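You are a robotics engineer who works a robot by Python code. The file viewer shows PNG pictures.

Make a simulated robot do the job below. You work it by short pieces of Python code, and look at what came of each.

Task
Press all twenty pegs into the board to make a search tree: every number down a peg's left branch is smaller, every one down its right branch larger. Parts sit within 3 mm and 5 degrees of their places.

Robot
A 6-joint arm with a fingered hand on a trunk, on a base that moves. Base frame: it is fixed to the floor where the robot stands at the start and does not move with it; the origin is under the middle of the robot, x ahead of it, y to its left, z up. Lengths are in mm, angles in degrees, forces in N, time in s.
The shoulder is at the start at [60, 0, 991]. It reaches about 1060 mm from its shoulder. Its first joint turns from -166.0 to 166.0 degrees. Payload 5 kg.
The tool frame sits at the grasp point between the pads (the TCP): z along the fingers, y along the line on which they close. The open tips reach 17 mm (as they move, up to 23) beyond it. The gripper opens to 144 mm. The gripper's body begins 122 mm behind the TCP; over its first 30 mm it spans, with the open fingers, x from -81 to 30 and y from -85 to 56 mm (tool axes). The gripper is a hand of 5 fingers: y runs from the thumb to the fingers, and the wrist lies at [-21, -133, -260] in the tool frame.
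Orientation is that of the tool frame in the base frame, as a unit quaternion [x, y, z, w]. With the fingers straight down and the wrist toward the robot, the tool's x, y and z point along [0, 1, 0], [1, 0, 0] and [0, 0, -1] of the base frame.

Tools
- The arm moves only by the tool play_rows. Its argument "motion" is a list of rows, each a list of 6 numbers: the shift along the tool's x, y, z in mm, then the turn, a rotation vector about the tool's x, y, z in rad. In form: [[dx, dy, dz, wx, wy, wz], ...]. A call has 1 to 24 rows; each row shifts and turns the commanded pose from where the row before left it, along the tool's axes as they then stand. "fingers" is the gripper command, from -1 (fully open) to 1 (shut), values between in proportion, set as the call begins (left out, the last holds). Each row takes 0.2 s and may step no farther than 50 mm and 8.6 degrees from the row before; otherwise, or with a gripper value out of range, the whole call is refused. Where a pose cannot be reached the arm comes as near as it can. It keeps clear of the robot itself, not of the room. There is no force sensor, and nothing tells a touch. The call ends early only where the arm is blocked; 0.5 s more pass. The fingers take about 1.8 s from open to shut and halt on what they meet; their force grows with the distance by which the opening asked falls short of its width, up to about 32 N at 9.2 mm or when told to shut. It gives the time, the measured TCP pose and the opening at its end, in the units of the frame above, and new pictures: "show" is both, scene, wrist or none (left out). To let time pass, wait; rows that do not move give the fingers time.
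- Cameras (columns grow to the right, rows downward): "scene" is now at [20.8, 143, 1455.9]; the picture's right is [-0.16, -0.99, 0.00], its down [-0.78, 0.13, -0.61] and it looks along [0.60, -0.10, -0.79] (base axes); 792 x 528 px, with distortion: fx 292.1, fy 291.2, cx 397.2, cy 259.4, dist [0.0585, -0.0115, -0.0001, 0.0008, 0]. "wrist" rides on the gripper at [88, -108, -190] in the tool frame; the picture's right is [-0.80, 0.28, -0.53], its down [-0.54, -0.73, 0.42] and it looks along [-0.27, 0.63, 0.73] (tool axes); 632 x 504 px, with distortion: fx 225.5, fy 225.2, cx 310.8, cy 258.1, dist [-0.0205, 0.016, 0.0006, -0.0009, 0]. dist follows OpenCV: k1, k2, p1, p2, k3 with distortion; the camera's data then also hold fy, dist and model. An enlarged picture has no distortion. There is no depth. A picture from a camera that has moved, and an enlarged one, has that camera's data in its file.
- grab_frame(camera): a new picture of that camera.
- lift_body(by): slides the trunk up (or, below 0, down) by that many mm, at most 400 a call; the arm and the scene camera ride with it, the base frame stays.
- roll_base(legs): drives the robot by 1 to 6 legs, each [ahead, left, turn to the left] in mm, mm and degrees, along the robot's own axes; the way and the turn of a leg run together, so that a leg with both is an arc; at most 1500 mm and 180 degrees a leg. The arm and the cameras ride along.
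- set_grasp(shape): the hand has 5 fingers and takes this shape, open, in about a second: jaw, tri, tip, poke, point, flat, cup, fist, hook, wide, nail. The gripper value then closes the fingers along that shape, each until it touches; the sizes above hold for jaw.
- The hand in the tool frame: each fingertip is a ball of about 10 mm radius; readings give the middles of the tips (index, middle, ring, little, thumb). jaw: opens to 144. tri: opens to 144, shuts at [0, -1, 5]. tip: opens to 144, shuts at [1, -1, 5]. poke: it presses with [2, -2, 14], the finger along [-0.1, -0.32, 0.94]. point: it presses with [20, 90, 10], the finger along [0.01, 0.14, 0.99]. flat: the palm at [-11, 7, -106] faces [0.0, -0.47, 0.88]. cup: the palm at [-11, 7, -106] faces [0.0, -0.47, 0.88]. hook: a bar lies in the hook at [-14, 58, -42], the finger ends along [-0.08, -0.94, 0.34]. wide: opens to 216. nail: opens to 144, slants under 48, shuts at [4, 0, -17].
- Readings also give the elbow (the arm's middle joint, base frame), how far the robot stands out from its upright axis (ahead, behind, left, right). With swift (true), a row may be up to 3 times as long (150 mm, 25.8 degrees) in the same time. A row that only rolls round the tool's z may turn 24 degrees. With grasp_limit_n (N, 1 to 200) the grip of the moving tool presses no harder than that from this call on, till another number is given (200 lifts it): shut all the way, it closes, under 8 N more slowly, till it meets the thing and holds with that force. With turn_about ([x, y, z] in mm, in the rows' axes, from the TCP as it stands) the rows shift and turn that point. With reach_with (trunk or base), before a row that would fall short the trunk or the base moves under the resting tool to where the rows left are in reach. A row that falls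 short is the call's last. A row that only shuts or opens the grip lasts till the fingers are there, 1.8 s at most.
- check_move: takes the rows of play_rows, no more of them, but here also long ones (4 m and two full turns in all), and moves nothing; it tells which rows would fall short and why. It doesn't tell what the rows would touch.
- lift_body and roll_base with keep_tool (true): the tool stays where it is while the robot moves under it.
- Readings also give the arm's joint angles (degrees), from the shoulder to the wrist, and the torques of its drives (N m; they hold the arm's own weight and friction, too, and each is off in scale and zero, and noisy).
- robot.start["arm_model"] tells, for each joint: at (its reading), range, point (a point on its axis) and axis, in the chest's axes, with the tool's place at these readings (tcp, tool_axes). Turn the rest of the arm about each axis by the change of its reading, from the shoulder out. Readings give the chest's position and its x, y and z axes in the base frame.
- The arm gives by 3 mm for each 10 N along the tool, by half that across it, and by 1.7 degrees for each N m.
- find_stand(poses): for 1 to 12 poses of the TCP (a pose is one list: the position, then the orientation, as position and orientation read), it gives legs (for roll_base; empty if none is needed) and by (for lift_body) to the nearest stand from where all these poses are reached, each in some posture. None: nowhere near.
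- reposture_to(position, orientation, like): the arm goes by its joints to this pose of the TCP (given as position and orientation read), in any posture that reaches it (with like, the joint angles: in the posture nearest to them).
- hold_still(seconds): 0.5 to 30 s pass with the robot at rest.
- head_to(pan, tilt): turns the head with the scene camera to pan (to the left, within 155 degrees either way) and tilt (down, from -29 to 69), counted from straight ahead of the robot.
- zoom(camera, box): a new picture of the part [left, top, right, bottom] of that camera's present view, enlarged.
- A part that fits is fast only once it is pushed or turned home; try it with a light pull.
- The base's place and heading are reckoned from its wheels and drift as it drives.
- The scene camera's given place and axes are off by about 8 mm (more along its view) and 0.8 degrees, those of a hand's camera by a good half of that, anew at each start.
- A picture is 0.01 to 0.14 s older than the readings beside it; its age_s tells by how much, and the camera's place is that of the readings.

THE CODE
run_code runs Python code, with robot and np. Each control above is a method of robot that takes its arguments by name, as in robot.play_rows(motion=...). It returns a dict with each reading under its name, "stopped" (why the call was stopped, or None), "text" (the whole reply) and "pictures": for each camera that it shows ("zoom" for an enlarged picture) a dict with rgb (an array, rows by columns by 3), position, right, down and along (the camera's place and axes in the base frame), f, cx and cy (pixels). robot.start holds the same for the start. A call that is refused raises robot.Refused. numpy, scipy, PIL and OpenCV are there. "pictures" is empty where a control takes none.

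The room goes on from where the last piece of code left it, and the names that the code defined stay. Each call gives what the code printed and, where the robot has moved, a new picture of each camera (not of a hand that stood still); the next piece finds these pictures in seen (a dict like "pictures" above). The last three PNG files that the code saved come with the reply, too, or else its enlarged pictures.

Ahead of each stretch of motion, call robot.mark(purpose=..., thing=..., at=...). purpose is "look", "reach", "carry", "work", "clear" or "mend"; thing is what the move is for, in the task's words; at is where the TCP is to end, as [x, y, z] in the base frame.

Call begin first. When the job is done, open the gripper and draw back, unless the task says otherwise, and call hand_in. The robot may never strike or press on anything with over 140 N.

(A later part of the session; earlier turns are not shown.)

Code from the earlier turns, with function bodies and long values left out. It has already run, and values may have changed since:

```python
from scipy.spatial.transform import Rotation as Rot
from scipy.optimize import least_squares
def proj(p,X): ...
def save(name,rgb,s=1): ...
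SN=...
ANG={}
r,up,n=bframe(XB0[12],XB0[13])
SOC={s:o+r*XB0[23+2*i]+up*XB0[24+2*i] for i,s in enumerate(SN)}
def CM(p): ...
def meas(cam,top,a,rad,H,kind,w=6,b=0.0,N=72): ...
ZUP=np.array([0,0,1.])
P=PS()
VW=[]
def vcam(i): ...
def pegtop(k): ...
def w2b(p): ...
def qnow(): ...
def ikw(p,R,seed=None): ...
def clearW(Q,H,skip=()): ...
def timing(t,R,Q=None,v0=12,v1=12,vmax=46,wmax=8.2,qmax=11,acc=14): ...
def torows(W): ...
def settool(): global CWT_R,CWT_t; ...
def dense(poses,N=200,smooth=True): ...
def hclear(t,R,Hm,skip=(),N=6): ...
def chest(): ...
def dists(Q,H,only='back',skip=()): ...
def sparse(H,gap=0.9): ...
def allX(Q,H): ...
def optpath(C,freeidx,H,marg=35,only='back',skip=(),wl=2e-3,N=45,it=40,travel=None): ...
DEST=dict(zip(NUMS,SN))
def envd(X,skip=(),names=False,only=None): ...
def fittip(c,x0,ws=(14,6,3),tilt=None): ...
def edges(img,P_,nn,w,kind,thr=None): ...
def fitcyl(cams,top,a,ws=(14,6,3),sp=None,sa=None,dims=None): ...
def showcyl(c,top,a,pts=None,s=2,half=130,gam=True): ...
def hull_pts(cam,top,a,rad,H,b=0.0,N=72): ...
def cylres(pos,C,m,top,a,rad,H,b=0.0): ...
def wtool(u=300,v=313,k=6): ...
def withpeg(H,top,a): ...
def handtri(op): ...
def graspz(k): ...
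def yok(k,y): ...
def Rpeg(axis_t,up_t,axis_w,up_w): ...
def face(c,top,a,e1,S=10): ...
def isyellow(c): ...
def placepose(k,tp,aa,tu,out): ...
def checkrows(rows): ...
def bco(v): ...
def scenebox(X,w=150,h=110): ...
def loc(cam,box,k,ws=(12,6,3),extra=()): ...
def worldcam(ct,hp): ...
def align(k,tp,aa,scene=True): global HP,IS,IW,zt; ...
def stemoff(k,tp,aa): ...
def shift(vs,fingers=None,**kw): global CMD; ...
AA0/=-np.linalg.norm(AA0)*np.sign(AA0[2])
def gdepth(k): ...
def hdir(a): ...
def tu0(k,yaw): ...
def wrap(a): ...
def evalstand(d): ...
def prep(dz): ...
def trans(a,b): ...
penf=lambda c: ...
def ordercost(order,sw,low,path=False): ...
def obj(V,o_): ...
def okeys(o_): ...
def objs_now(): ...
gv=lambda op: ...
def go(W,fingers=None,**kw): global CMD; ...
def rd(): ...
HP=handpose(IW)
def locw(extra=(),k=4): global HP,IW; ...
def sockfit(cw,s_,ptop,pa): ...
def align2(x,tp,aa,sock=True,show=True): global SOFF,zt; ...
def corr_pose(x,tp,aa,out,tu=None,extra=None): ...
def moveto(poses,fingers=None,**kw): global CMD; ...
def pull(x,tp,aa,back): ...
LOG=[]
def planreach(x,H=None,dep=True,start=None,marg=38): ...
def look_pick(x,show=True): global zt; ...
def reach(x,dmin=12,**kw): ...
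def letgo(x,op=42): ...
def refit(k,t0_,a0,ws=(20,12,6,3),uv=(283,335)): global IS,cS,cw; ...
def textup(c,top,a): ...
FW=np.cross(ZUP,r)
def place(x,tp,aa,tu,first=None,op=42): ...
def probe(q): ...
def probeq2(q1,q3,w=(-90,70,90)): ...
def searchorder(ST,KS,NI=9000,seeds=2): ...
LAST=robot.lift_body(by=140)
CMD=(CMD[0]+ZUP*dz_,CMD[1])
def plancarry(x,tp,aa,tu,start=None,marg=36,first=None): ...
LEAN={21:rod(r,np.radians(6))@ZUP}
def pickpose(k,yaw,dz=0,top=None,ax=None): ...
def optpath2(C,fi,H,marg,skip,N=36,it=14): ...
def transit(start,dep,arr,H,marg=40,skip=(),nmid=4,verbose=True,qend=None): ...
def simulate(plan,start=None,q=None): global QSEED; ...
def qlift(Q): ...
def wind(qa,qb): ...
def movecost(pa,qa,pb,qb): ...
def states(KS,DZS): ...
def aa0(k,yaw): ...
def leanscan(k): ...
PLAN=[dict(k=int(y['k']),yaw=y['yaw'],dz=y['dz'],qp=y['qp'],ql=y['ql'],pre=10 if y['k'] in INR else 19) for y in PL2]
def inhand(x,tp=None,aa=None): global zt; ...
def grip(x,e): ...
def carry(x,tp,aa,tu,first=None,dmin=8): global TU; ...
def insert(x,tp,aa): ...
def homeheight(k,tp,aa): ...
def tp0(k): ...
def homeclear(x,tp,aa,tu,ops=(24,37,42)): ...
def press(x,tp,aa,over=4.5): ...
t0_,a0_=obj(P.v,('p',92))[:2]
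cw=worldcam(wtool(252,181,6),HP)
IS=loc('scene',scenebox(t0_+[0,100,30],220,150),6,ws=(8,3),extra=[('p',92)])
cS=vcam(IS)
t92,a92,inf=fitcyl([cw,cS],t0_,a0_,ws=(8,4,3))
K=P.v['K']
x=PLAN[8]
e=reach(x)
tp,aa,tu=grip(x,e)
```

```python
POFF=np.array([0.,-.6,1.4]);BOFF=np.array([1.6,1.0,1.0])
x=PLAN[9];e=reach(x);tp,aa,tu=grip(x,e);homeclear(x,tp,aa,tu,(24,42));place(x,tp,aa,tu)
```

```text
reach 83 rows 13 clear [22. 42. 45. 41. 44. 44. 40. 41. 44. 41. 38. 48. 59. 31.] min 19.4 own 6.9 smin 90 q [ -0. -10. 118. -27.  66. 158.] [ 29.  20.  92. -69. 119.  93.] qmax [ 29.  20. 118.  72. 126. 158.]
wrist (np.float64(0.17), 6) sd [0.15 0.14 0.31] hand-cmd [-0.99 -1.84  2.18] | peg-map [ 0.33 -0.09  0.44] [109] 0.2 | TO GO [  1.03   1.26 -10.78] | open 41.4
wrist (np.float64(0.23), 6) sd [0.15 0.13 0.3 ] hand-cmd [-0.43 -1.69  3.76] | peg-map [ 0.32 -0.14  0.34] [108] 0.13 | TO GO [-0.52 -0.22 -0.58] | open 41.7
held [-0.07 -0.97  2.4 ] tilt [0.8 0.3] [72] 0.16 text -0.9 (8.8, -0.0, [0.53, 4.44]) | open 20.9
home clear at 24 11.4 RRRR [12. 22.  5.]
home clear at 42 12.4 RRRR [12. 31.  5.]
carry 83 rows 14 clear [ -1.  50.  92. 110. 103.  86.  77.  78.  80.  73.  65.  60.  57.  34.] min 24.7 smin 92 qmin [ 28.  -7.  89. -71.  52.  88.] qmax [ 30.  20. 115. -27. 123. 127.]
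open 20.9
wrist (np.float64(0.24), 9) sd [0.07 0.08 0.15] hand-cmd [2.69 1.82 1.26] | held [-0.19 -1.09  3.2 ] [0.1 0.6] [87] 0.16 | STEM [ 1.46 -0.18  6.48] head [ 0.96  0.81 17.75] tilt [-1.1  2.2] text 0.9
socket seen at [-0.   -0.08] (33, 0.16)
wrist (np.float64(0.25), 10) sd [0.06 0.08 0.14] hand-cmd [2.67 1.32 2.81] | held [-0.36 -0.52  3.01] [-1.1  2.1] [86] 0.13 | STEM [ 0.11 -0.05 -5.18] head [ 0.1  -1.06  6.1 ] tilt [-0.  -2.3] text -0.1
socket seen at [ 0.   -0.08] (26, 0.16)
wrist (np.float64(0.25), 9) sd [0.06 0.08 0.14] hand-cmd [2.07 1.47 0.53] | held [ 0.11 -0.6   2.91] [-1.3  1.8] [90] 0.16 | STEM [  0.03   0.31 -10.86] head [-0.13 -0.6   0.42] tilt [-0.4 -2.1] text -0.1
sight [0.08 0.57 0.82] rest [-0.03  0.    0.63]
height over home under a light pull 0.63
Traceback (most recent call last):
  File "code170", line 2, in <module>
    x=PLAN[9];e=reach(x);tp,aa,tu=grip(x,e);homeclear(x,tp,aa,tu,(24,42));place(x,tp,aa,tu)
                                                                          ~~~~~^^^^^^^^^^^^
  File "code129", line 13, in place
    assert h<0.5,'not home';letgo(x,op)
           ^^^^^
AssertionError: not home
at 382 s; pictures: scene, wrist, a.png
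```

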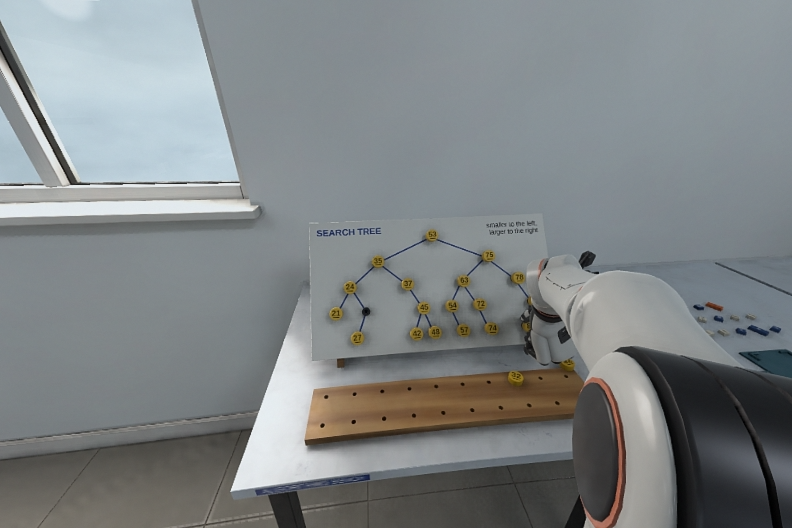

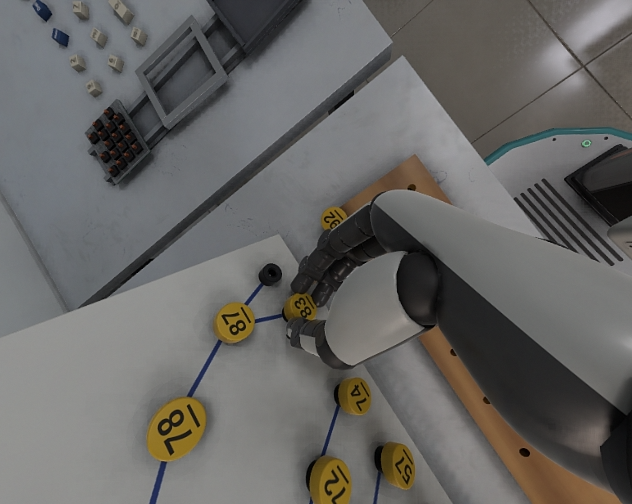

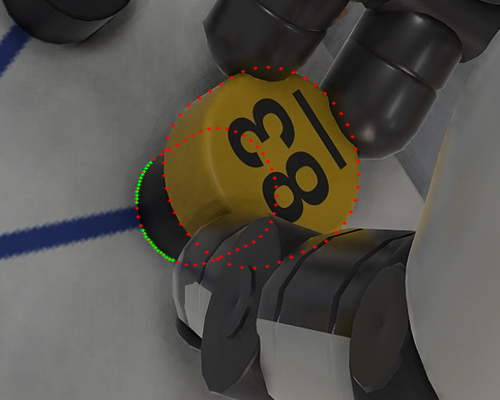

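```python
zt=wtool();tp,aa,inf=fitcyl([zt],tp,aa,ws=(10,5,3));a=HP[1]@aa;print(bco(HP[0]+HP[1]@tp-SOC['RRRL']-14.05*n),np.degrees(bco(a)[:2]),inf['sd'])
c_=HP[0]+HP[1]@(tp-aa*19);ax=np.cross(a,n);dR=Rot.from_rotvec(ax*.7).as_matrix();p1=CMD[0]+(c_+dR@(HP[0]-c_))-HP[0];R1=dR@CMD[1]
moveto([(p1-n*d,R1) for d in(3,6,7.6)]);tp,aa,_=align2(x,tp,aa,sock=False);homeheight(83,tp,aa)
```

```text
[-0.05 -0.6   0.43] [ 0.   -2.21] [0.07 0.09 0.21 0.37 0.36]
wrist (np.float64(0.25), 10) sd [0.06 0.08 0.13] hand-cmd [2.16 1.59 7.19] | held [ 0.01 -0.57  2.12] [-1.2  2.1] [89] 0.13 | STEM [ -0.01   0.28 -11.01] head [-0.11 -0.02  0.28] tilt [-0.2 -0.7] text 0.3
sight [0.08 0.6  0.8 ] rest [-0.08  0.01  0.09]
at 383 s; pictures: scene, wrist, a.png
```

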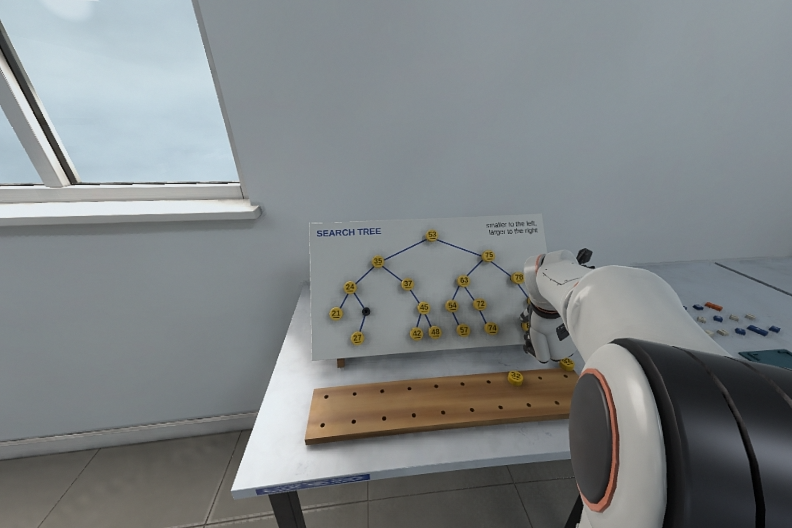

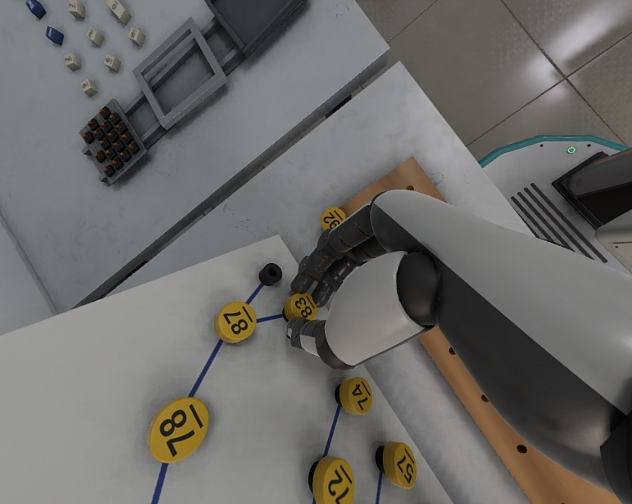

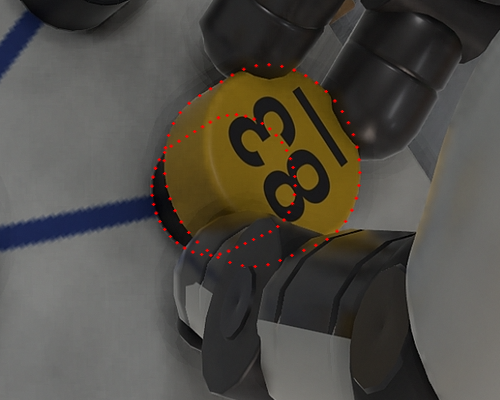

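```python
tp,aa,_=pull(x,tp,aa,7.0);h=homeheight(83,tp,aa);assert h<.5;letgo(x)
x=PLAN[10];x['pre']=16
P.v[92][:2]=t92[:2];P.v['t92'][:]=[*np.degrees(a92[:2]/a92[2]),t92[2]-P.v['pz'][1]];print(pegtop(92),t92)
for yaw in(-150,-140,-130,-120):
    pp=pickpose(92,yaw,ax=a92);H=handtri(40);X=np.concatenate([H[:,:3]@pp[1].T+pp[0]+ZUP*d for d in(0,10,25)]);rad=np.tile(H[:,3],3);d,nm=envd(X,(92,'rack'),True);d-=rad;d2=(envd(X,(92,))-rad).min()
    pl=placepose(92,tp0(92),AA0,pp[1].T@hdir(ANG[92]),0);X=H[:,:3]@pl[1].T+pl[0];d3,nm3=envd(X,(92,'RRRR'),True);d3-=H[:,3]
    print(yaw,d.min().round(1),nm[d.argmin()],'rack',d2.round(1),'place',d3.min().round(1),nm3[d3.argmin()],ikw(*pl,x['ql']))
```

```text
wrist (np.float64(0.25), 10) sd [0.06 0.08 0.13] hand-cmd [2.21 1.57 0.65] | held [ 0.03 -0.61  2.75] [-1.3  1.9] [91] 0.16 | STEM [  0.06   0.17 -11.19] head [-0.06 -0.03  0.11] tilt [-0.3 -0.4] text 0.7
sight [0.08 0.6  0.8 ] rest [-0.02  0.   -0.03]
hand-cmd [1.68 1.88 2.35] FREE PEG 83 off [-0.14  0.05 -0.03] tilt [0.1 0.5] [121] text 0.4 (8.97, -0.02, [0.51, 4.46])
[ 404.07 -312.13  833.02] [ 404.07 -312.13  833.02]
-150 0.9 board rack 0.9 place 9.4 RRR (array([ 34.67,   4.52, 105.77, -19.59,  53.83, 118.32]), np.float64(103.10229041280431))
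-140 1.1 board rack 1.1 place 10.8 RRR (array([ 33.08,   2.33, 110.09, -25.2 ,  46.24, 120.11]), np.float64(88.26792909082559))
-130 5.4 board rack 5.4 place 7.6 RRRL (array([ 31.82,   0.39, 114.48, -32.52,  38.62, 123.55]), np.float64(73.0082016601439))
-120 -5.0 RR rack -5.0 place 2.5 RRRL (array([ 30.98,  -1.23, 118.82, -42.81,  31.23, 129.7 ]), np.float64(58.05393305999225))
at 385 s; pictures: scene, wrist, a.png
```

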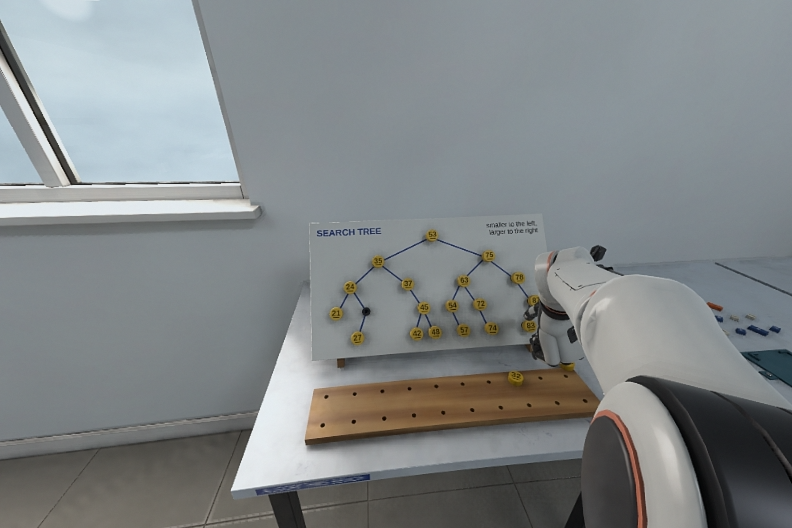

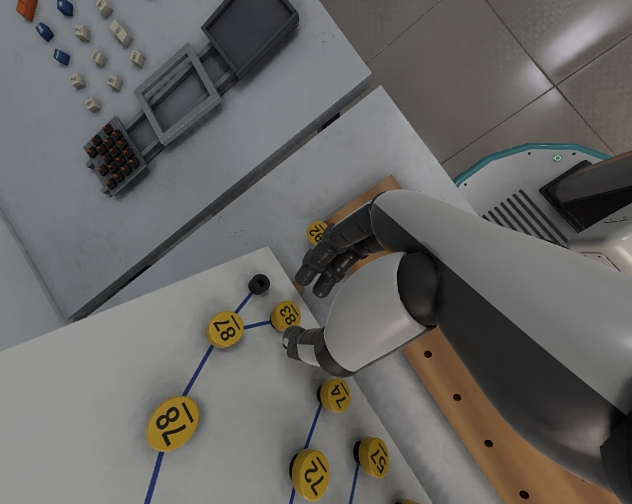

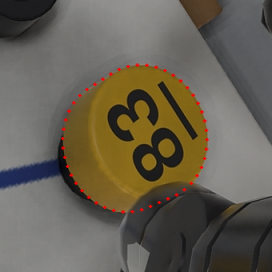

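```python
LEAN[92]=(ZUP*2+a92)/np.linalg.norm(ZUP*2+a92)
def tp0(k):return np.array([-0.6,0.4,2.3]) if k==92 else np.array([-0.6,0.,3.1])
x['yaw']=-137;x['op']=42
pp=pickpose(92,x['yaw']);H=handtri(42);X=np.concatenate([H[:,:3]@pp[1].T+pp[0]+ZUP*d for d in(0,10,25)]);rad=np.tile(H[:,3],3);d,nm=envd(X,(92,'rack'),True);d-=rad;print(d.min(),nm[d.argmin()],(envd(X,(92,))-rad).min())
assert d.min()>9
POFF=np.array([-.6,-1.5,2.4]);e=reach(x,dmin=10)
```

```text
11.792374245406066 board 2.6571651173860467
reach 92 rows 12 clear [22. 41. 38. 32. 32. 34. 36. 36. 35. 35. 37. 41. 42. 29.] min 22.0 own 9.9 smin 84 q [ 30.  -5. 115. -24.  52. 124.] [ 25.  28.  80. -72. 111.  80.] qmax [ 31.  28. 115.  74. 116. 124.]
wrist (np.float64(0.23), 7) sd [0.13 0.11 0.22] hand-cmd [-0.85 -0.93  0.99] | peg-map [0.12 0.07 0.23] [132] 0.14 | TO GO [  0.2   -0.52 -14.59] | open 41.6
at 389 s; pictures: scene, wrist, a.png
```

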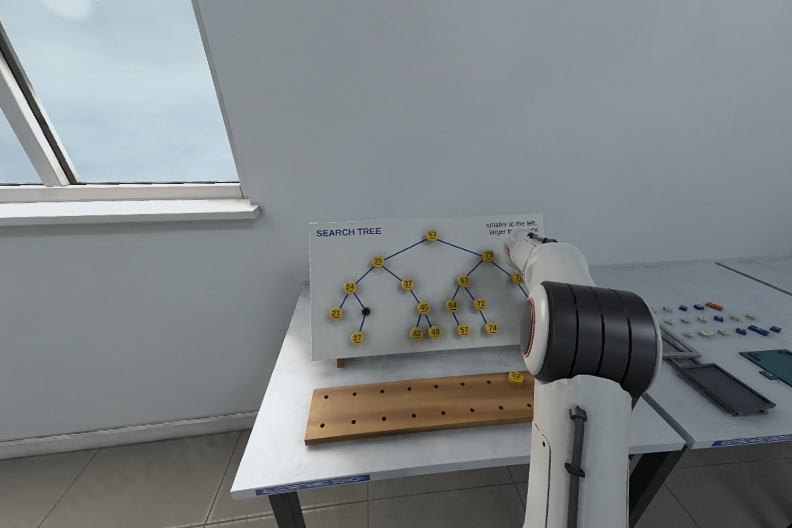

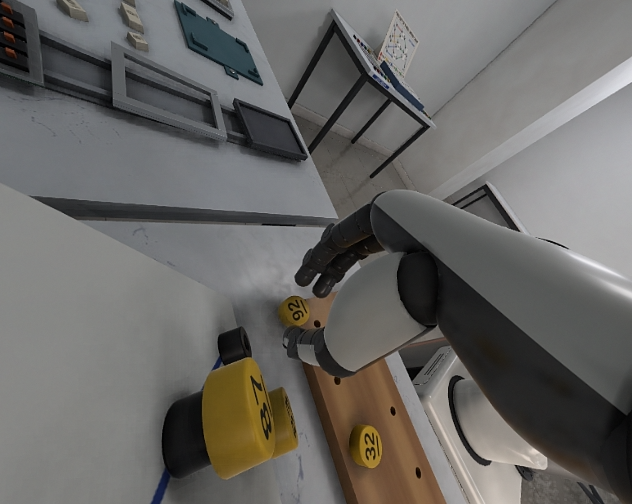

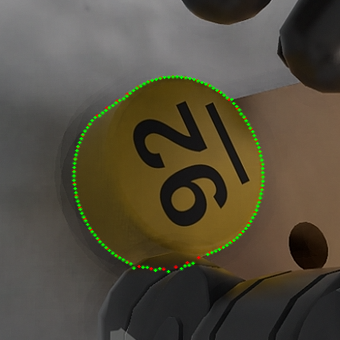

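```python
tp,aa,tu=grip(x,e);homeclear(x,tp,aa,tu,(24,38))
x['off']=-FW*4;W,d,sm=plancarry(x,tp,aa,tu,first=[ZUP*14]);print(robot.check_move(motion=torows(W)[:24])['text'][:22])
```

```text
wrist (np.float64(0.25), 6) sd [0.18 0.12 0.27] hand-cmd [-1.13 -0.73  1.91] | peg-map [0.21 0.18 0.3 ] [133] 0.12 | TO GO [ 0.3  -0.09  0.08] | open 41.6
held [ 0.34 -1.63  1.22] tilt [ 2.9 -1.4] [88] 0.15 text 0.4 (8.86, 0.2, [0.52, 4.45]) | open 21.0
home clear at 24 11.5 RRRL [  0. -24.  -2.]
home clear at 38 10.8 RRRL [  0. -31.  -2.]
carry 92 rows 14 clear [ 4. 47. 71. 72. 66. 59. 55. 54. 52. 47. 43. 44. 42. 25.] min 19.1 smin 69 qmin [ 25.  -7.  80. -73.  36.  78.] qmax [ 36.  28. 119. -24. 112. 126.]
every row is in reach
at 391 s; pictures: scene, wrist, a.png
```

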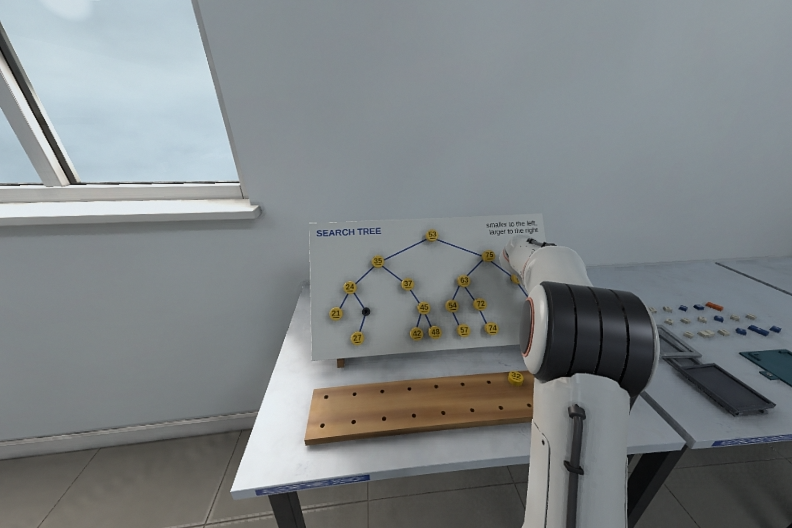

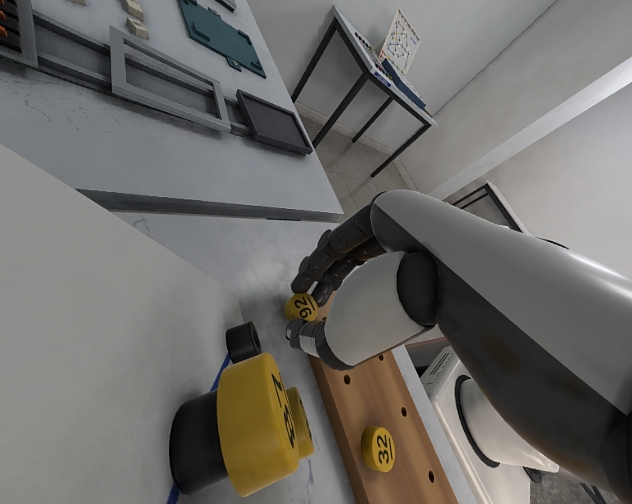

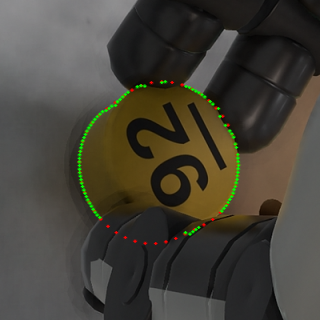

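```python
def press(x,tp,aa,over=5.0):
    k=x['k'];so=bco(stemoff(k,tp,aa));assert np.hypot(*so[:2])<1.2 and so[2]<-3.0,'not in the hole'
    free=np.mean([bco(l[3][0]-l[2][0])[2] for l in LOG[-2:]]);now=bco(HP[0]-CMD[0])[2];D=so[2]+11.25+over-(now-free);b=over+1.8
    a=HP[1]@aa;c_=HP[0]+HP[1]@(tp-aa*22);ax=np.cross(a,n);dR=Rot.from_rotvec(ax*(.7 if np.degrees(np.linalg.norm(ax))>1 else 0)).as_matrix();p1=CMD[0]+(c_+dR@(HP[0]-c_))-HP[0];R1=dR@CMD[1]
    moveto([(p1-n*d,R1) for d in(D*.45,D*.8,D*.97,D,D-b*.55,D-b)]);tp,aa,_=align2(x,tp,aa,sock=False,show=False);LOG.append((k,'pull',CMD,HP,rd()))
    h=homeheight(k,tp,aa);print('height over home under a light pull',round(h,2));return tp,aa,h
BOFF=np.array([2.3,1.5,1.3])
place(x,tp,aa,tu,first=[ZUP*14],op=39)
```

```text
carry 92 rows 14 clear [ 4. 47. 71. 72. 67. 59. 55. 54. 53. 49. 45. 45. 43. 24.] min 18.4 smin 69 qmin [ 25.  -7.  80. -73.  36.  78.] qmax [ 36.  28. 119. -24. 112. 126.]
open 21.2
wrist (np.float64(0.27), 6) sd [0.09 0.11 0.24] hand-cmd [2.02 1.99 2.66] | held [ 0.25 -1.49  1.6 ] [ 3.9 -1.1] [85] 0.12 | STEM [-0.06  0.02  7.96] head [-0.23  0.34 19.26] tilt [-0.4  0.7] text -0.3
socket seen at [ 0.12 -0.1 ] (28, 0.13)
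wrist (np.float64(0.23), 5) sd [0.09 0.11 0.25] hand-cmd [1.94 1.81 4.1 ] | held [ 0.39 -1.34  1.3 ] [ 3.3 -0.3] [86] 0.13 | STEM [-0.07  0.38 -5.19] head [ 0.1  -0.22  6.1 ] tilt [ 0.4 -1.4] text -0.3
socket seen at [ 0.14 -0.09] (21, 0.13)
wrist (np.float64(0.25), 4) sd [0.09 0.11 0.25] hand-cmd [1.95 1.8  1.78] | held [ 0.52 -1.38  1.15] [ 3.6 -0.3] [88] 0.13 | STEM [  0.     0.37 -10.89] head [0.09 0.24 0.41] tilt [ 0.2 -0.3] text -0.7
sight [-0.04  0.54  0.84] rest [ 0.07  0.01 -0.1 ]
height over home under a light pull -0.1
hand-cmd [2.02 1.93 2.44] FREE PEG 92 off [-0.08  0.23  0.24] tilt [-0.4  0.6] [111] text -0.4 (8.95, 0.03, [0.52, 4.45])
at 399 s; pictures: scene, wrist, a.png
```

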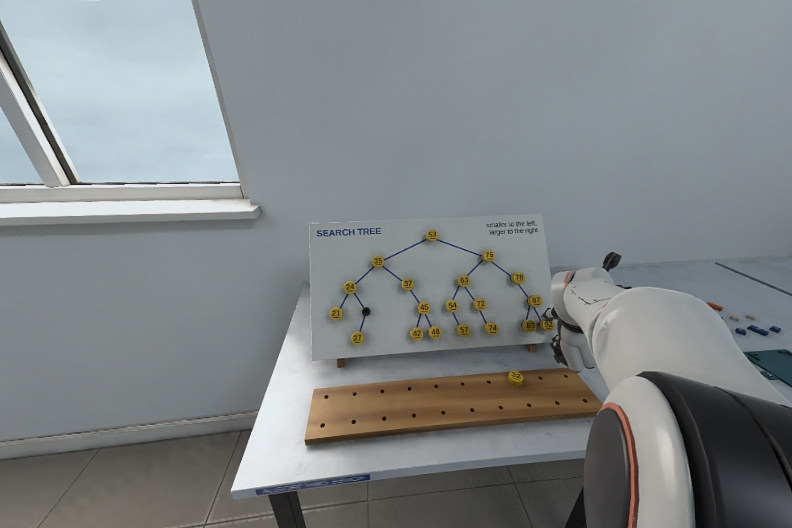

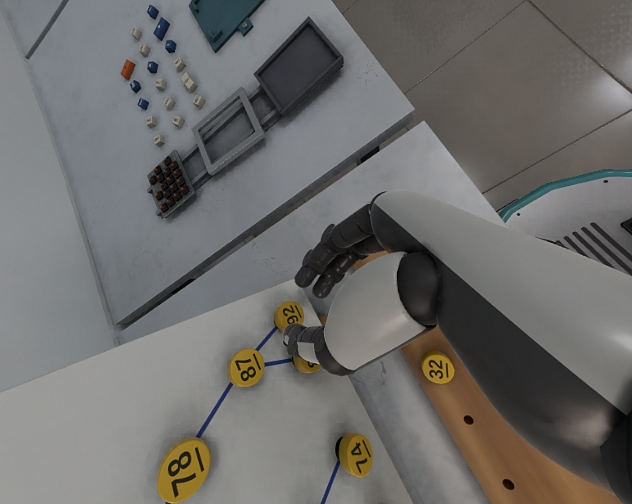

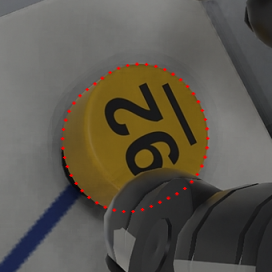

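```python
FV=[]
def keepview(cam='wrist'):
    i=loc(cam,[0,0,632,504] if cam=='wrist' else [290,200,580,380],6);FV.append(i);return i
keepview('scene')
POFF=np.array([.2,-1.0,1.4]);x=PLAN[11];e=reach(x);keepview();tp,aa,tu=grip(x,e);homeclear(x,tp,aa,tu,(24,42))
```

```text
reach 32 rows 13 clear [21. 39. 36. 32. 32. 36. 42. 49. 48. 42. 38. 48. 59. 31.] min 19.4 own 6.9 smin 69 q [ 34.  -4. 118. -25.  37. 124.] [ 11.  13. 100. -68. 108.  91.] qmax [ 35.  13. 119.  70. 113. 124.]
wrist (np.float64(0.17), 8) sd [0.08 0.11 0.13] hand-cmd [ 1.64 -1.87  1.73] | peg-map [-0.55 -0.69  0.36] [119] 0.13 | TO GO [ -2.26   0.13 -10.33] | open 42.2
wrist (np.float64(0.15), 8) sd [0.08 0.11 0.13] hand-cmd [ 1.   -1.83  3.04] | peg-map [-0.6  -0.69  0.32] [115] 0.11 | TO GO [ 0.6  -0.04 -0.3 ] | open 42.4
held [-0.5  -1.73  2.72] tilt [ 0.6 -0.2] [64] 0.11 text 1.3 (8.89, 0.23, [0.5, 4.48]) | open 22.4
home clear at 24 15.9 board [-13.  22.   6.]
home clear at 42 15.9 board [  0. -31.   4.]
at 405 s; pictures: scene, wrist, a.png
```

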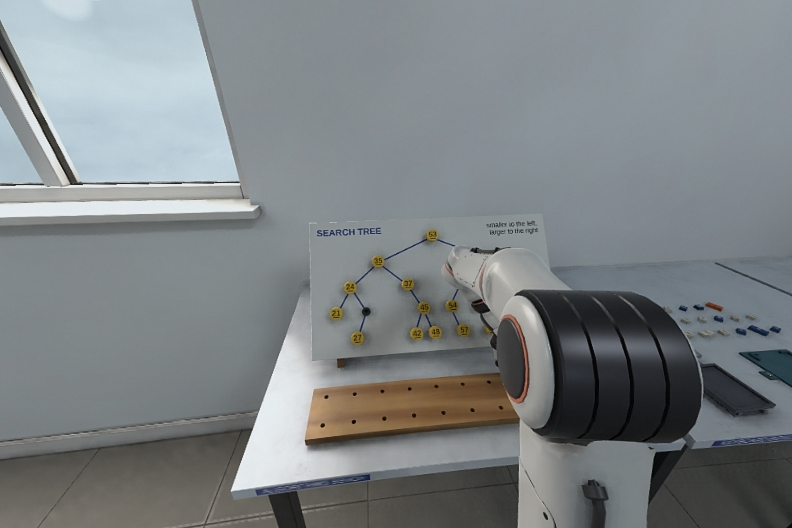

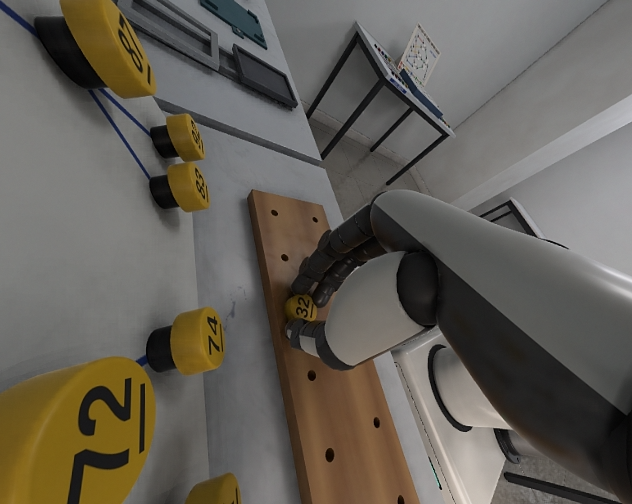

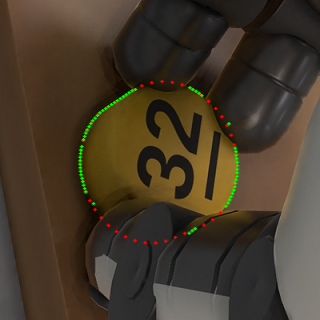

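```python
BOFF=np.array([1.8,2.8,1.0])
tp,aa=carry(x,tp,aa,tu);keepview();tp,aa=insert(x,tp,aa);tp,aa,h=press(x,tp,aa)
assert h<.5;letgo(x,46);keepview();keepview('scene')
def survey():
    for k in sorted(DEST,key=lambda k:k if k!='X' else 999):
        if k=='X':continue
        s0=SOC[DEST[k]]+14.05*n;out=[];cams=[]
        for i in FV:
            c=vcam(i);dep=(s0-c['position'])@c['along']
            if dep<70:continue
            m,Qp=meas(c,s0,n,*P.v['pd'][:2],'yellow',4,P.v['pd'][2],100)
            if len(m)<60:continue
            sc=c['f']/dep;v=c['position']-s0;v/=np.linalg.norm(v);ang=np.degrees(np.arccos(v@n));cams.append(c)
            if ang>20:
                s=least_squares(lambda y:cylres(c['position'],CM(c),m,s0+n*y[0],n,*P.v['pd'])*sc,[0.],loss='cauchy',f_scale=.6);out.append((round(ang),round(float(s.x[0]),2)))
        if not cams:print(k,'not seen');continue
        t1,a1,inf=fitcyl(cams,s0,n,ws=(5,3));print(k,DEST[k],'off',bco(t1-s0).round(2),'tilt',np.degrees(bco(a1)[:2]).round(1),len(cams),'height by view',out)
survey()
```

```text
carry 32 rows 15 clear [-1. 52. 92. 99. 86. 70. 57. 54. 51. 45. 50. 54. 55. 34.] min 25.2 smin 106 qmin [-38.  -3.  98. -87.  89.  87.] qmax [ 11.  13. 112. -68. 115. 157.]
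open 21.5
wrist (np.float64(0.14), 22) sd [0.07 0.07 0.1 ] hand-cmd [1.93 2.76 0.49] | held [-0.43 -1.51  3.04] [-0.1  2. ] [86] 0.12 | STEM [ 0.33 -0.11  6.16] head [ 0.37 -0.01 17.46] tilt [0.1 0.2] text None
socket seen at [-0.03 -0.01] (19, 0.14)
wrist (np.float64(0.15), 22) sd [0.07 0.07 0.1 ] hand-cmd [2.28 3.25 1.85] | held [-0.74 -1.45  3.2 ] [0.9 1.9] [86] 0.11 | STEM [ 0.3  -0.16 -5.73] head [0.37 0.18 5.56] tilt [0.2 0.8] text None
socket seen at [-0.06 -0.02] (14, 0.16)
wrist (np.float64(0.15), 22) sd [0.07 0.07 0.1 ] hand-cmd [ 2.18  2.98 -0.64] | held [-0.73 -1.57  3.47] [0.3 1.9] [91] 0.12 | STEM [  0.13  -0.13 -11.55] head [ 0.16 -0.06 -0.25] tilt [0.1 0.2] text None
sight [-0.41  0.43  0.8 ] rest [ 0.03  0.03 -0.07]
height over home under a light pull -0.07
hand-cmd [3.03 3.53 0.77] FREE PEG 32 off [-0.01 -0.07 -0.12] tilt [0.1 0.2] [114] text 1.0 (9.02, 0.16, [0.54, 4.48])
21 LLL off [0.01 0.09 0.17] tilt [-0.1 -0.1] 3 height by view [(27, -0.04), (25, -0.03)]
24 LL off [-0.03  0.02  0.17] tilt [ 0.4 -0.2] 4 height by view []
27 LLRL off [0.07 0.33 1.76] tilt [0.2 0.7] 1 height by view []
32 LLR off [ 0.06  0.01 -0.08] tilt [0.2 0.2] 1 height by view [(32, -0.04)]
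35 L off [-0.02 -0.21  0.19] tilt [ 0.2 -0.7] 4 height by view [(33, 0.08), (32, 0.07)]
37 LR off [-0.07 -0.03  0.06] tilt [-0.2 -0.1] 4 height by view [(46, 0.02), (44, 0.01)]
42 LRRL off [ 0.55 -0.52 -1.32] tilt [ 1.5 -1.1] 1 height by view []
45 LRR off [-0.02 -0.07  0.  ] tilt [-0.1 -0.1] 4 height by view [(52, 0.03), (50, -0.0)]
48 LRRR off [ 0.46 -0.01 -0.58] tilt [1.1 0.1] 1 height by view []
53 root off [-0.09 -0.04  0.04] tilt [ 0.1 -0.1] 4 height by view [(55, -0.03), (53, -0.05)]
54 RLL off [-0.14  0.1   0.07] tilt [-0.3  0.1] 4 height by view [(59, -0.02), (57, -0.0)]
57 RLLR off [0.11 0.07 0.1 ] tilt [ 0.4 -0.2] 3 height by view [(62, 0.1), (60, 0.11)]
63 RL off [-0.01  0.01 -0.03] tilt [ 0. -0.] 4 height by view [(60, -0.04), (59, -0.03)]
72 RLR off [ 0.05 -0.07  0.01] tilt [ 0.3 -0.1] 4 height by view [(20, 0.01), (63, 0.02), (62, 0.02), (21, 0.06)]
74 RLRR off [-0.02  0.1   0.02] tilt [0.  0.1] 5 height by view [(23, -0.1), (70, -0.02), (66, -0.02), (64, -0.01), (23, 0.03)]
75 R off [ 0.2  -0.07  0.07] tilt [ 0.6 -0. ] 4 height by view [(24, 0.32), (65, 0.12), (63, 0.13), (24, 0.27)]
78 RR off [-0.15 -0.05  0.03] tilt [-0.3  0. ] 4 height by view [(28, -0.2), (68, -0.02), (67, -0.02), (28, -0.22)]
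83 RRRL off [-0.1   0.    0.03] tilt [-0.3 -0.2] 5 height by view [(29, -0.11), (74, 0.01), (70, -0.07), (68, -0.06), (29, -0.04)]
87 RRR off [-0.03  0.    0.03] tilt [ 0.1 -0. ] 5 height by view [(30, 0.03), (73, 0.01), (70, 0.06), (68, 0.06), (30, 0.03)]
92 RRRR off [-0.01  0.01 -0.01] tilt [-0.1 -0.1] 5 height by view [(31, -0.01), (77, -0.01), (71, -0.06), (70, -0.07), (32, 0.06)]
at 414 s; pictures: scene, wrist, a.png
```

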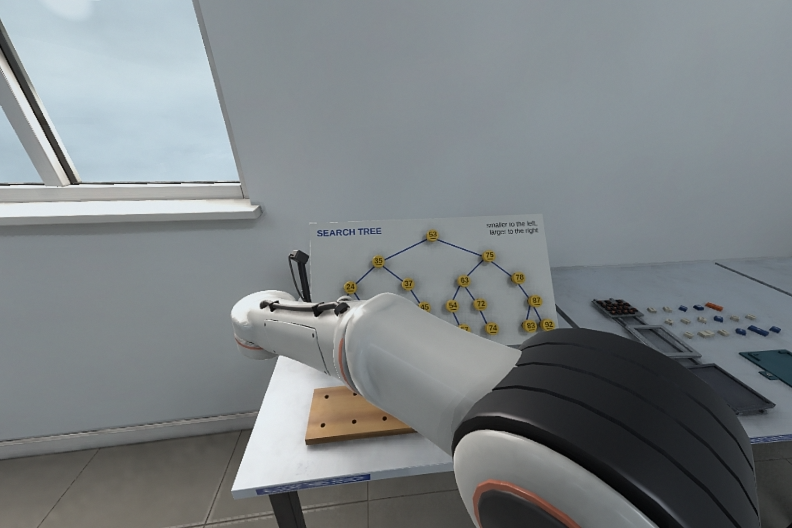

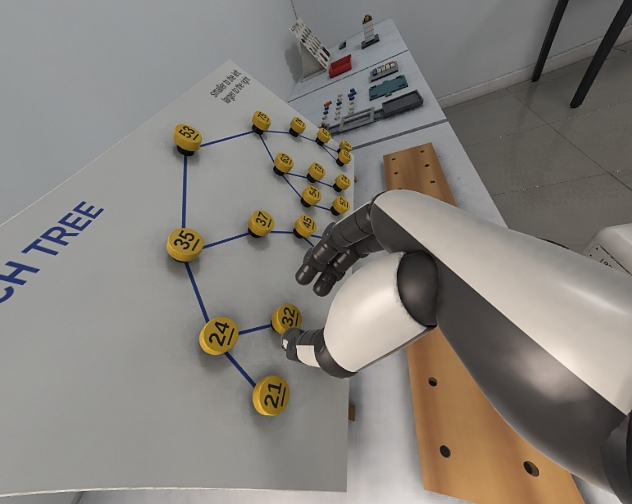

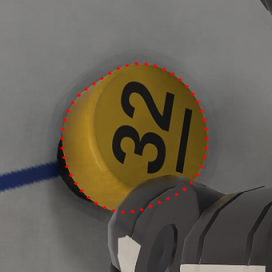

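```python
c=dict(seen['wrist']);c.update(position=CWT_t.copy());c['right'],c['down'],c['along']=CWT_R.T
for v in(n*150,n*170-r*40,n*170-r*60-up*30,n*190-r*60):
    p=(CMD[0]+v,CMD[1]);cw=worldcam(c,p);q,s=ikw(*p,qnow());d=clearW(q[None],handtri(144))[0]
    print(bco(v),q.round(),round(s),d.round(),[(k,proj(cw,SOC[DEST[k]]+14*n)[0].round().tolist(),round(np.degrees(np.arccos((cw['position']-SOC[DEST[k]])@n/np.linalg.norm(cw['position']-SOC[DEST[k]]))))) for k in(27,42,48)])
```

```text
[  0.   0. 150.] [-50. -13. 116. -93. 113. 142.] 120 [168.] [(27, [275.0, 365.0], 25), (42, [292.0, 285.0], 36), (48, [296.0, 266.0], 40)]
[-40.   0. 170.] [-56. -10. 111. -96. 120. 140.] 113 [190.] [(27, [276.0, 342.0], 26), (42, [291.0, 273.0], 37), (48, [295.0, 256.0], 41)]
[-60. -30. 170.] [-59.  -8. 112. -95. 121. 144.] 115 [179.] [(27, [263.0, 326.0], 25), (42, [281.0, 260.0], 38), (48, [285.0, 244.0], 42)]
[-60.   0. 190.] [-59.  -8. 108. -99. 126. 137.] 107 [212.] [(27, [273.0, 333.0], 26), (42, [288.0, 269.0], 38), (48, [292.0, 253.0], 41)]
at 414 s; pictures: none, as the robot has not moved
```

```python
v=n*170-r*60-up*30;t,R=dense([CMD,(CMD[0]+n*60,CMD[1]),(CMD[0]+v,CMD[1])]);W=timing(t,R,None,v0=20,v1=12);W[0]=CMD
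hclear(t,R,handtri(144),N=4)
robot.mark(purpose='clear',thing='board',at=w2b(W[-1][0]).round().tolist());go(W,-1);print(LAST['opening'])
i=keepview();j=keepview('scene');survey()
cw=vcam(i);uv=proj(cw,np.array([SOC[s_] for s_ in SN]));bx=[int(max(uv[:,0].min()-120,0)),int(max(uv[:,1].min()-120,0)),int(uv[:,0].max()+140),int(uv[:,1].max()+120)]
save('a.png',np.ascontiguousarray(np.rot90(cw['rgb'][bx[1]:bx[3],bx[0]:bx[2]],-1)),.8);save('b.png',vcam(FV[0])['rgb'],.6)
```

```text
[518. 171. 959.] 17.6 LLL [  0. -82.   4.]
    [489. 177. 977.] 52.3 LLL [  0. -82.   4.]
    [452. 192. 996.] 94.2 LLL [  0. -82.   4.]
    [ 412.  214. 1014.] 140.6 LLL [  0. -82.   4.]
143.0
21 LLL off [0.03 0.07 0.19] tilt [ 0.1 -0.3] 5 height by view [(27, -0.04), (25, -0.03)]
24 LL off [-0.02  0.06  0.18] tilt [0.4 0.1] 6 height by view []
27 LLRL off [-0.07  0.04  0.03] tilt [-0.   0.1] 2 height by view [(26, -0.1)]
32 LLR off [ 0.   -0.02  0.02] tilt [ 0.2 -0.2] 3 height by view [(32, -0.04), (24, 0.01)]
35 L off [-0.01 -0.2   0.2 ] tilt [ 0.3 -0.7] 6 height by view [(33, 0.08), (32, 0.07), (27, 0.07)]
37 LR off [-0.07 -0.04  0.06] tilt [-0.1 -0.2] 6 height by view [(46, 0.02), (44, 0.01), (34, -0.04)]
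42 LRRL off [ 0.27 -0.29  0.07] tilt [ 0.8 -0.6] 3 height by view [(39, 0.34)]
45 LRR off [-0.02 -0.08  0.01] tilt [-0.  -0.1] 6 height by view [(52, 0.03), (50, -0.0), (39, -0.0)]
48 LRRR off [ 0.32  0.02 -0.04] tilt [ 0.8 -0.1] 3 height by view [(42, 0.15)]
53 root off [-0.11 -0.04  0.04] tilt [ 0.1 -0.1] 6 height by view [(55, -0.03), (53, -0.05), (43, -0.13)]
54 RLL off [-0.15  0.09  0.07] tilt [-0.3  0.1] 6 height by view [(59, -0.02), (57, -0.0), (45, -0.09)]
57 RLLR off [0.1  0.04 0.08] tilt [ 0.4 -0.2] 5 height by view [(62, 0.1), (60, 0.11), (47, -0.03)]
63 RL off [-0.    0.01 -0.01] tilt [ 0. -0.] 6 height by view [(60, -0.04), (59, -0.03), (47, 0.11)]
72 RLR off [ 0.05 -0.07  0.02] tilt [ 0.3 -0.1] 6 height by view [(20, 0.01), (63, 0.02), (62, 0.02), (21, 0.06), (50, 0.11), (21, -0.02)]
74 RLRR off [-0.02  0.1   0.02] tilt [0.  0.1] 7 height by view [(23, -0.1), (70, -0.02), (66, -0.02), (64, -0.01), (23, 0.03), (52, -0.0), (23, -0.06)]
75 R off [ 0.2  -0.07  0.07] tilt [0.5 0. ] 6 height by view [(24, 0.32), (65, 0.12), (63, 0.13), (24, 0.27), (52, 0.2), (24, 0.28)]
78 RR off [-0.16 -0.06  0.03] tilt [-0.3 -0. ] 6 height by view [(28, -0.2), (68, -0.02), (67, -0.02), (28, -0.22), (55, -0.06), (28, -0.22)]
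83 RRRL off [-0.1   0.01  0.03] tilt [-0.3 -0.2] 7 height by view [(29, -0.11), (74, 0.01), (70, -0.07), (68, -0.06), (29, -0.04), (57, -0.04), (29, -0.08)]
87 RRR off [-0.02  0.    0.02] tilt [ 0.1 -0.1] 7 height by view [(30, 0.03), (73, 0.01), (70, 0.06), (68, 0.06), (30, 0.03), (57, -0.07), (30, 0.02)]
92 RRRR off [-0.01  0.02 -0.01] tilt [-0.  -0.1] 7 height by view [(31, -0.01), (77, -0.01), (71, -0.06), (70, -0.07), (32, 0.06), (59, -0.09), (32, 0.02)]
at 416 s; pictures: scene, wrist, a.png, b.png
```

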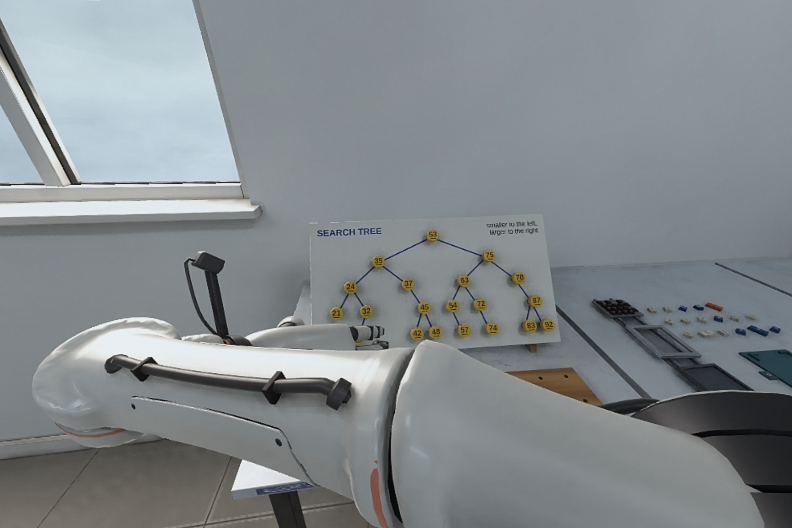

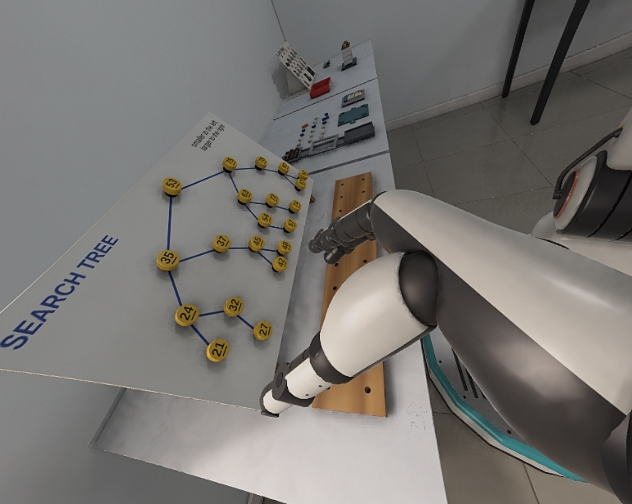

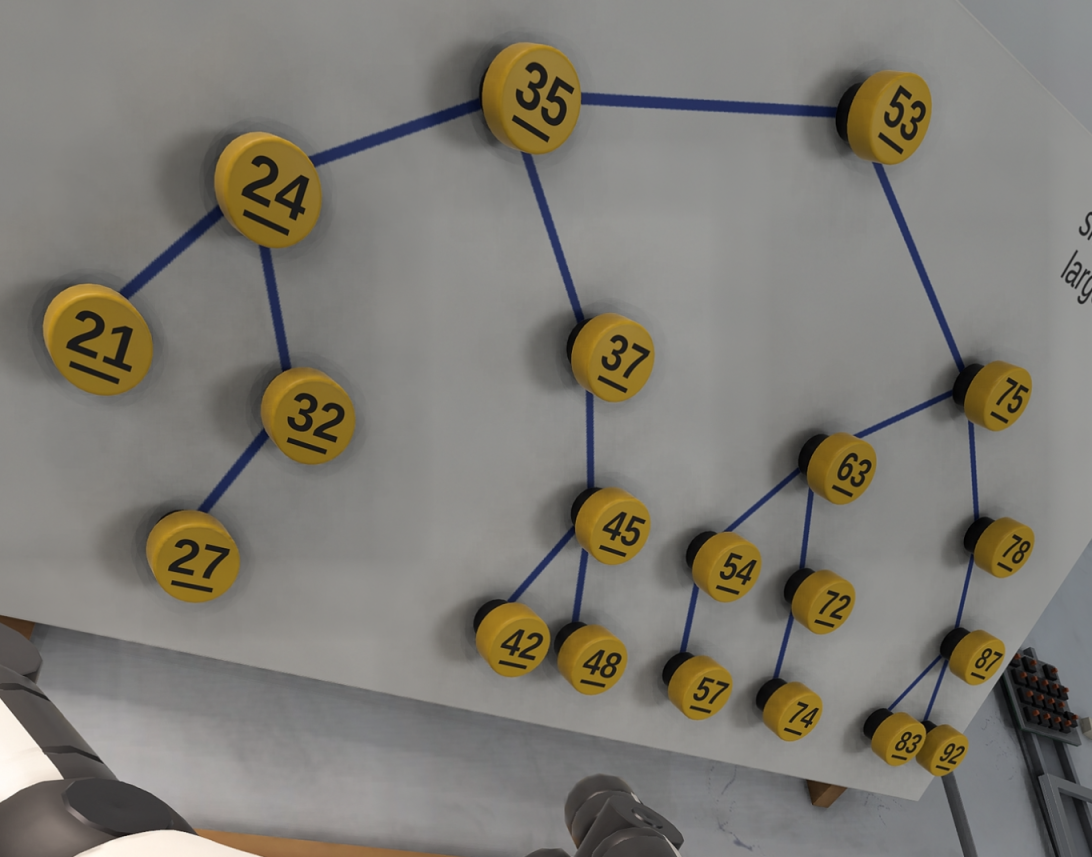

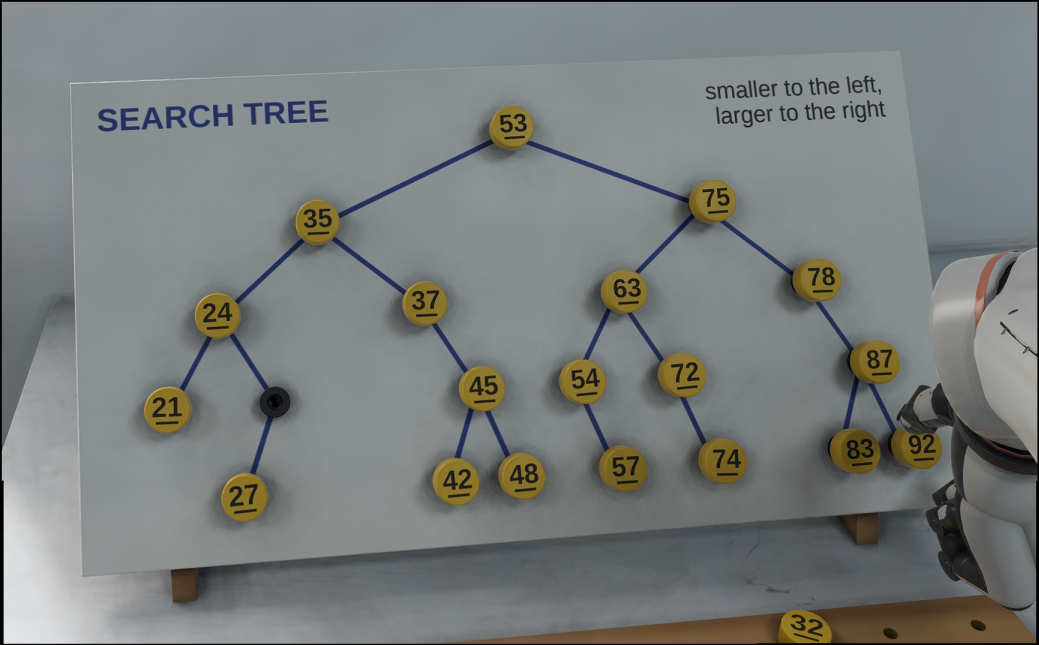

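Request:
hand_in()

```text
Handed in.
```

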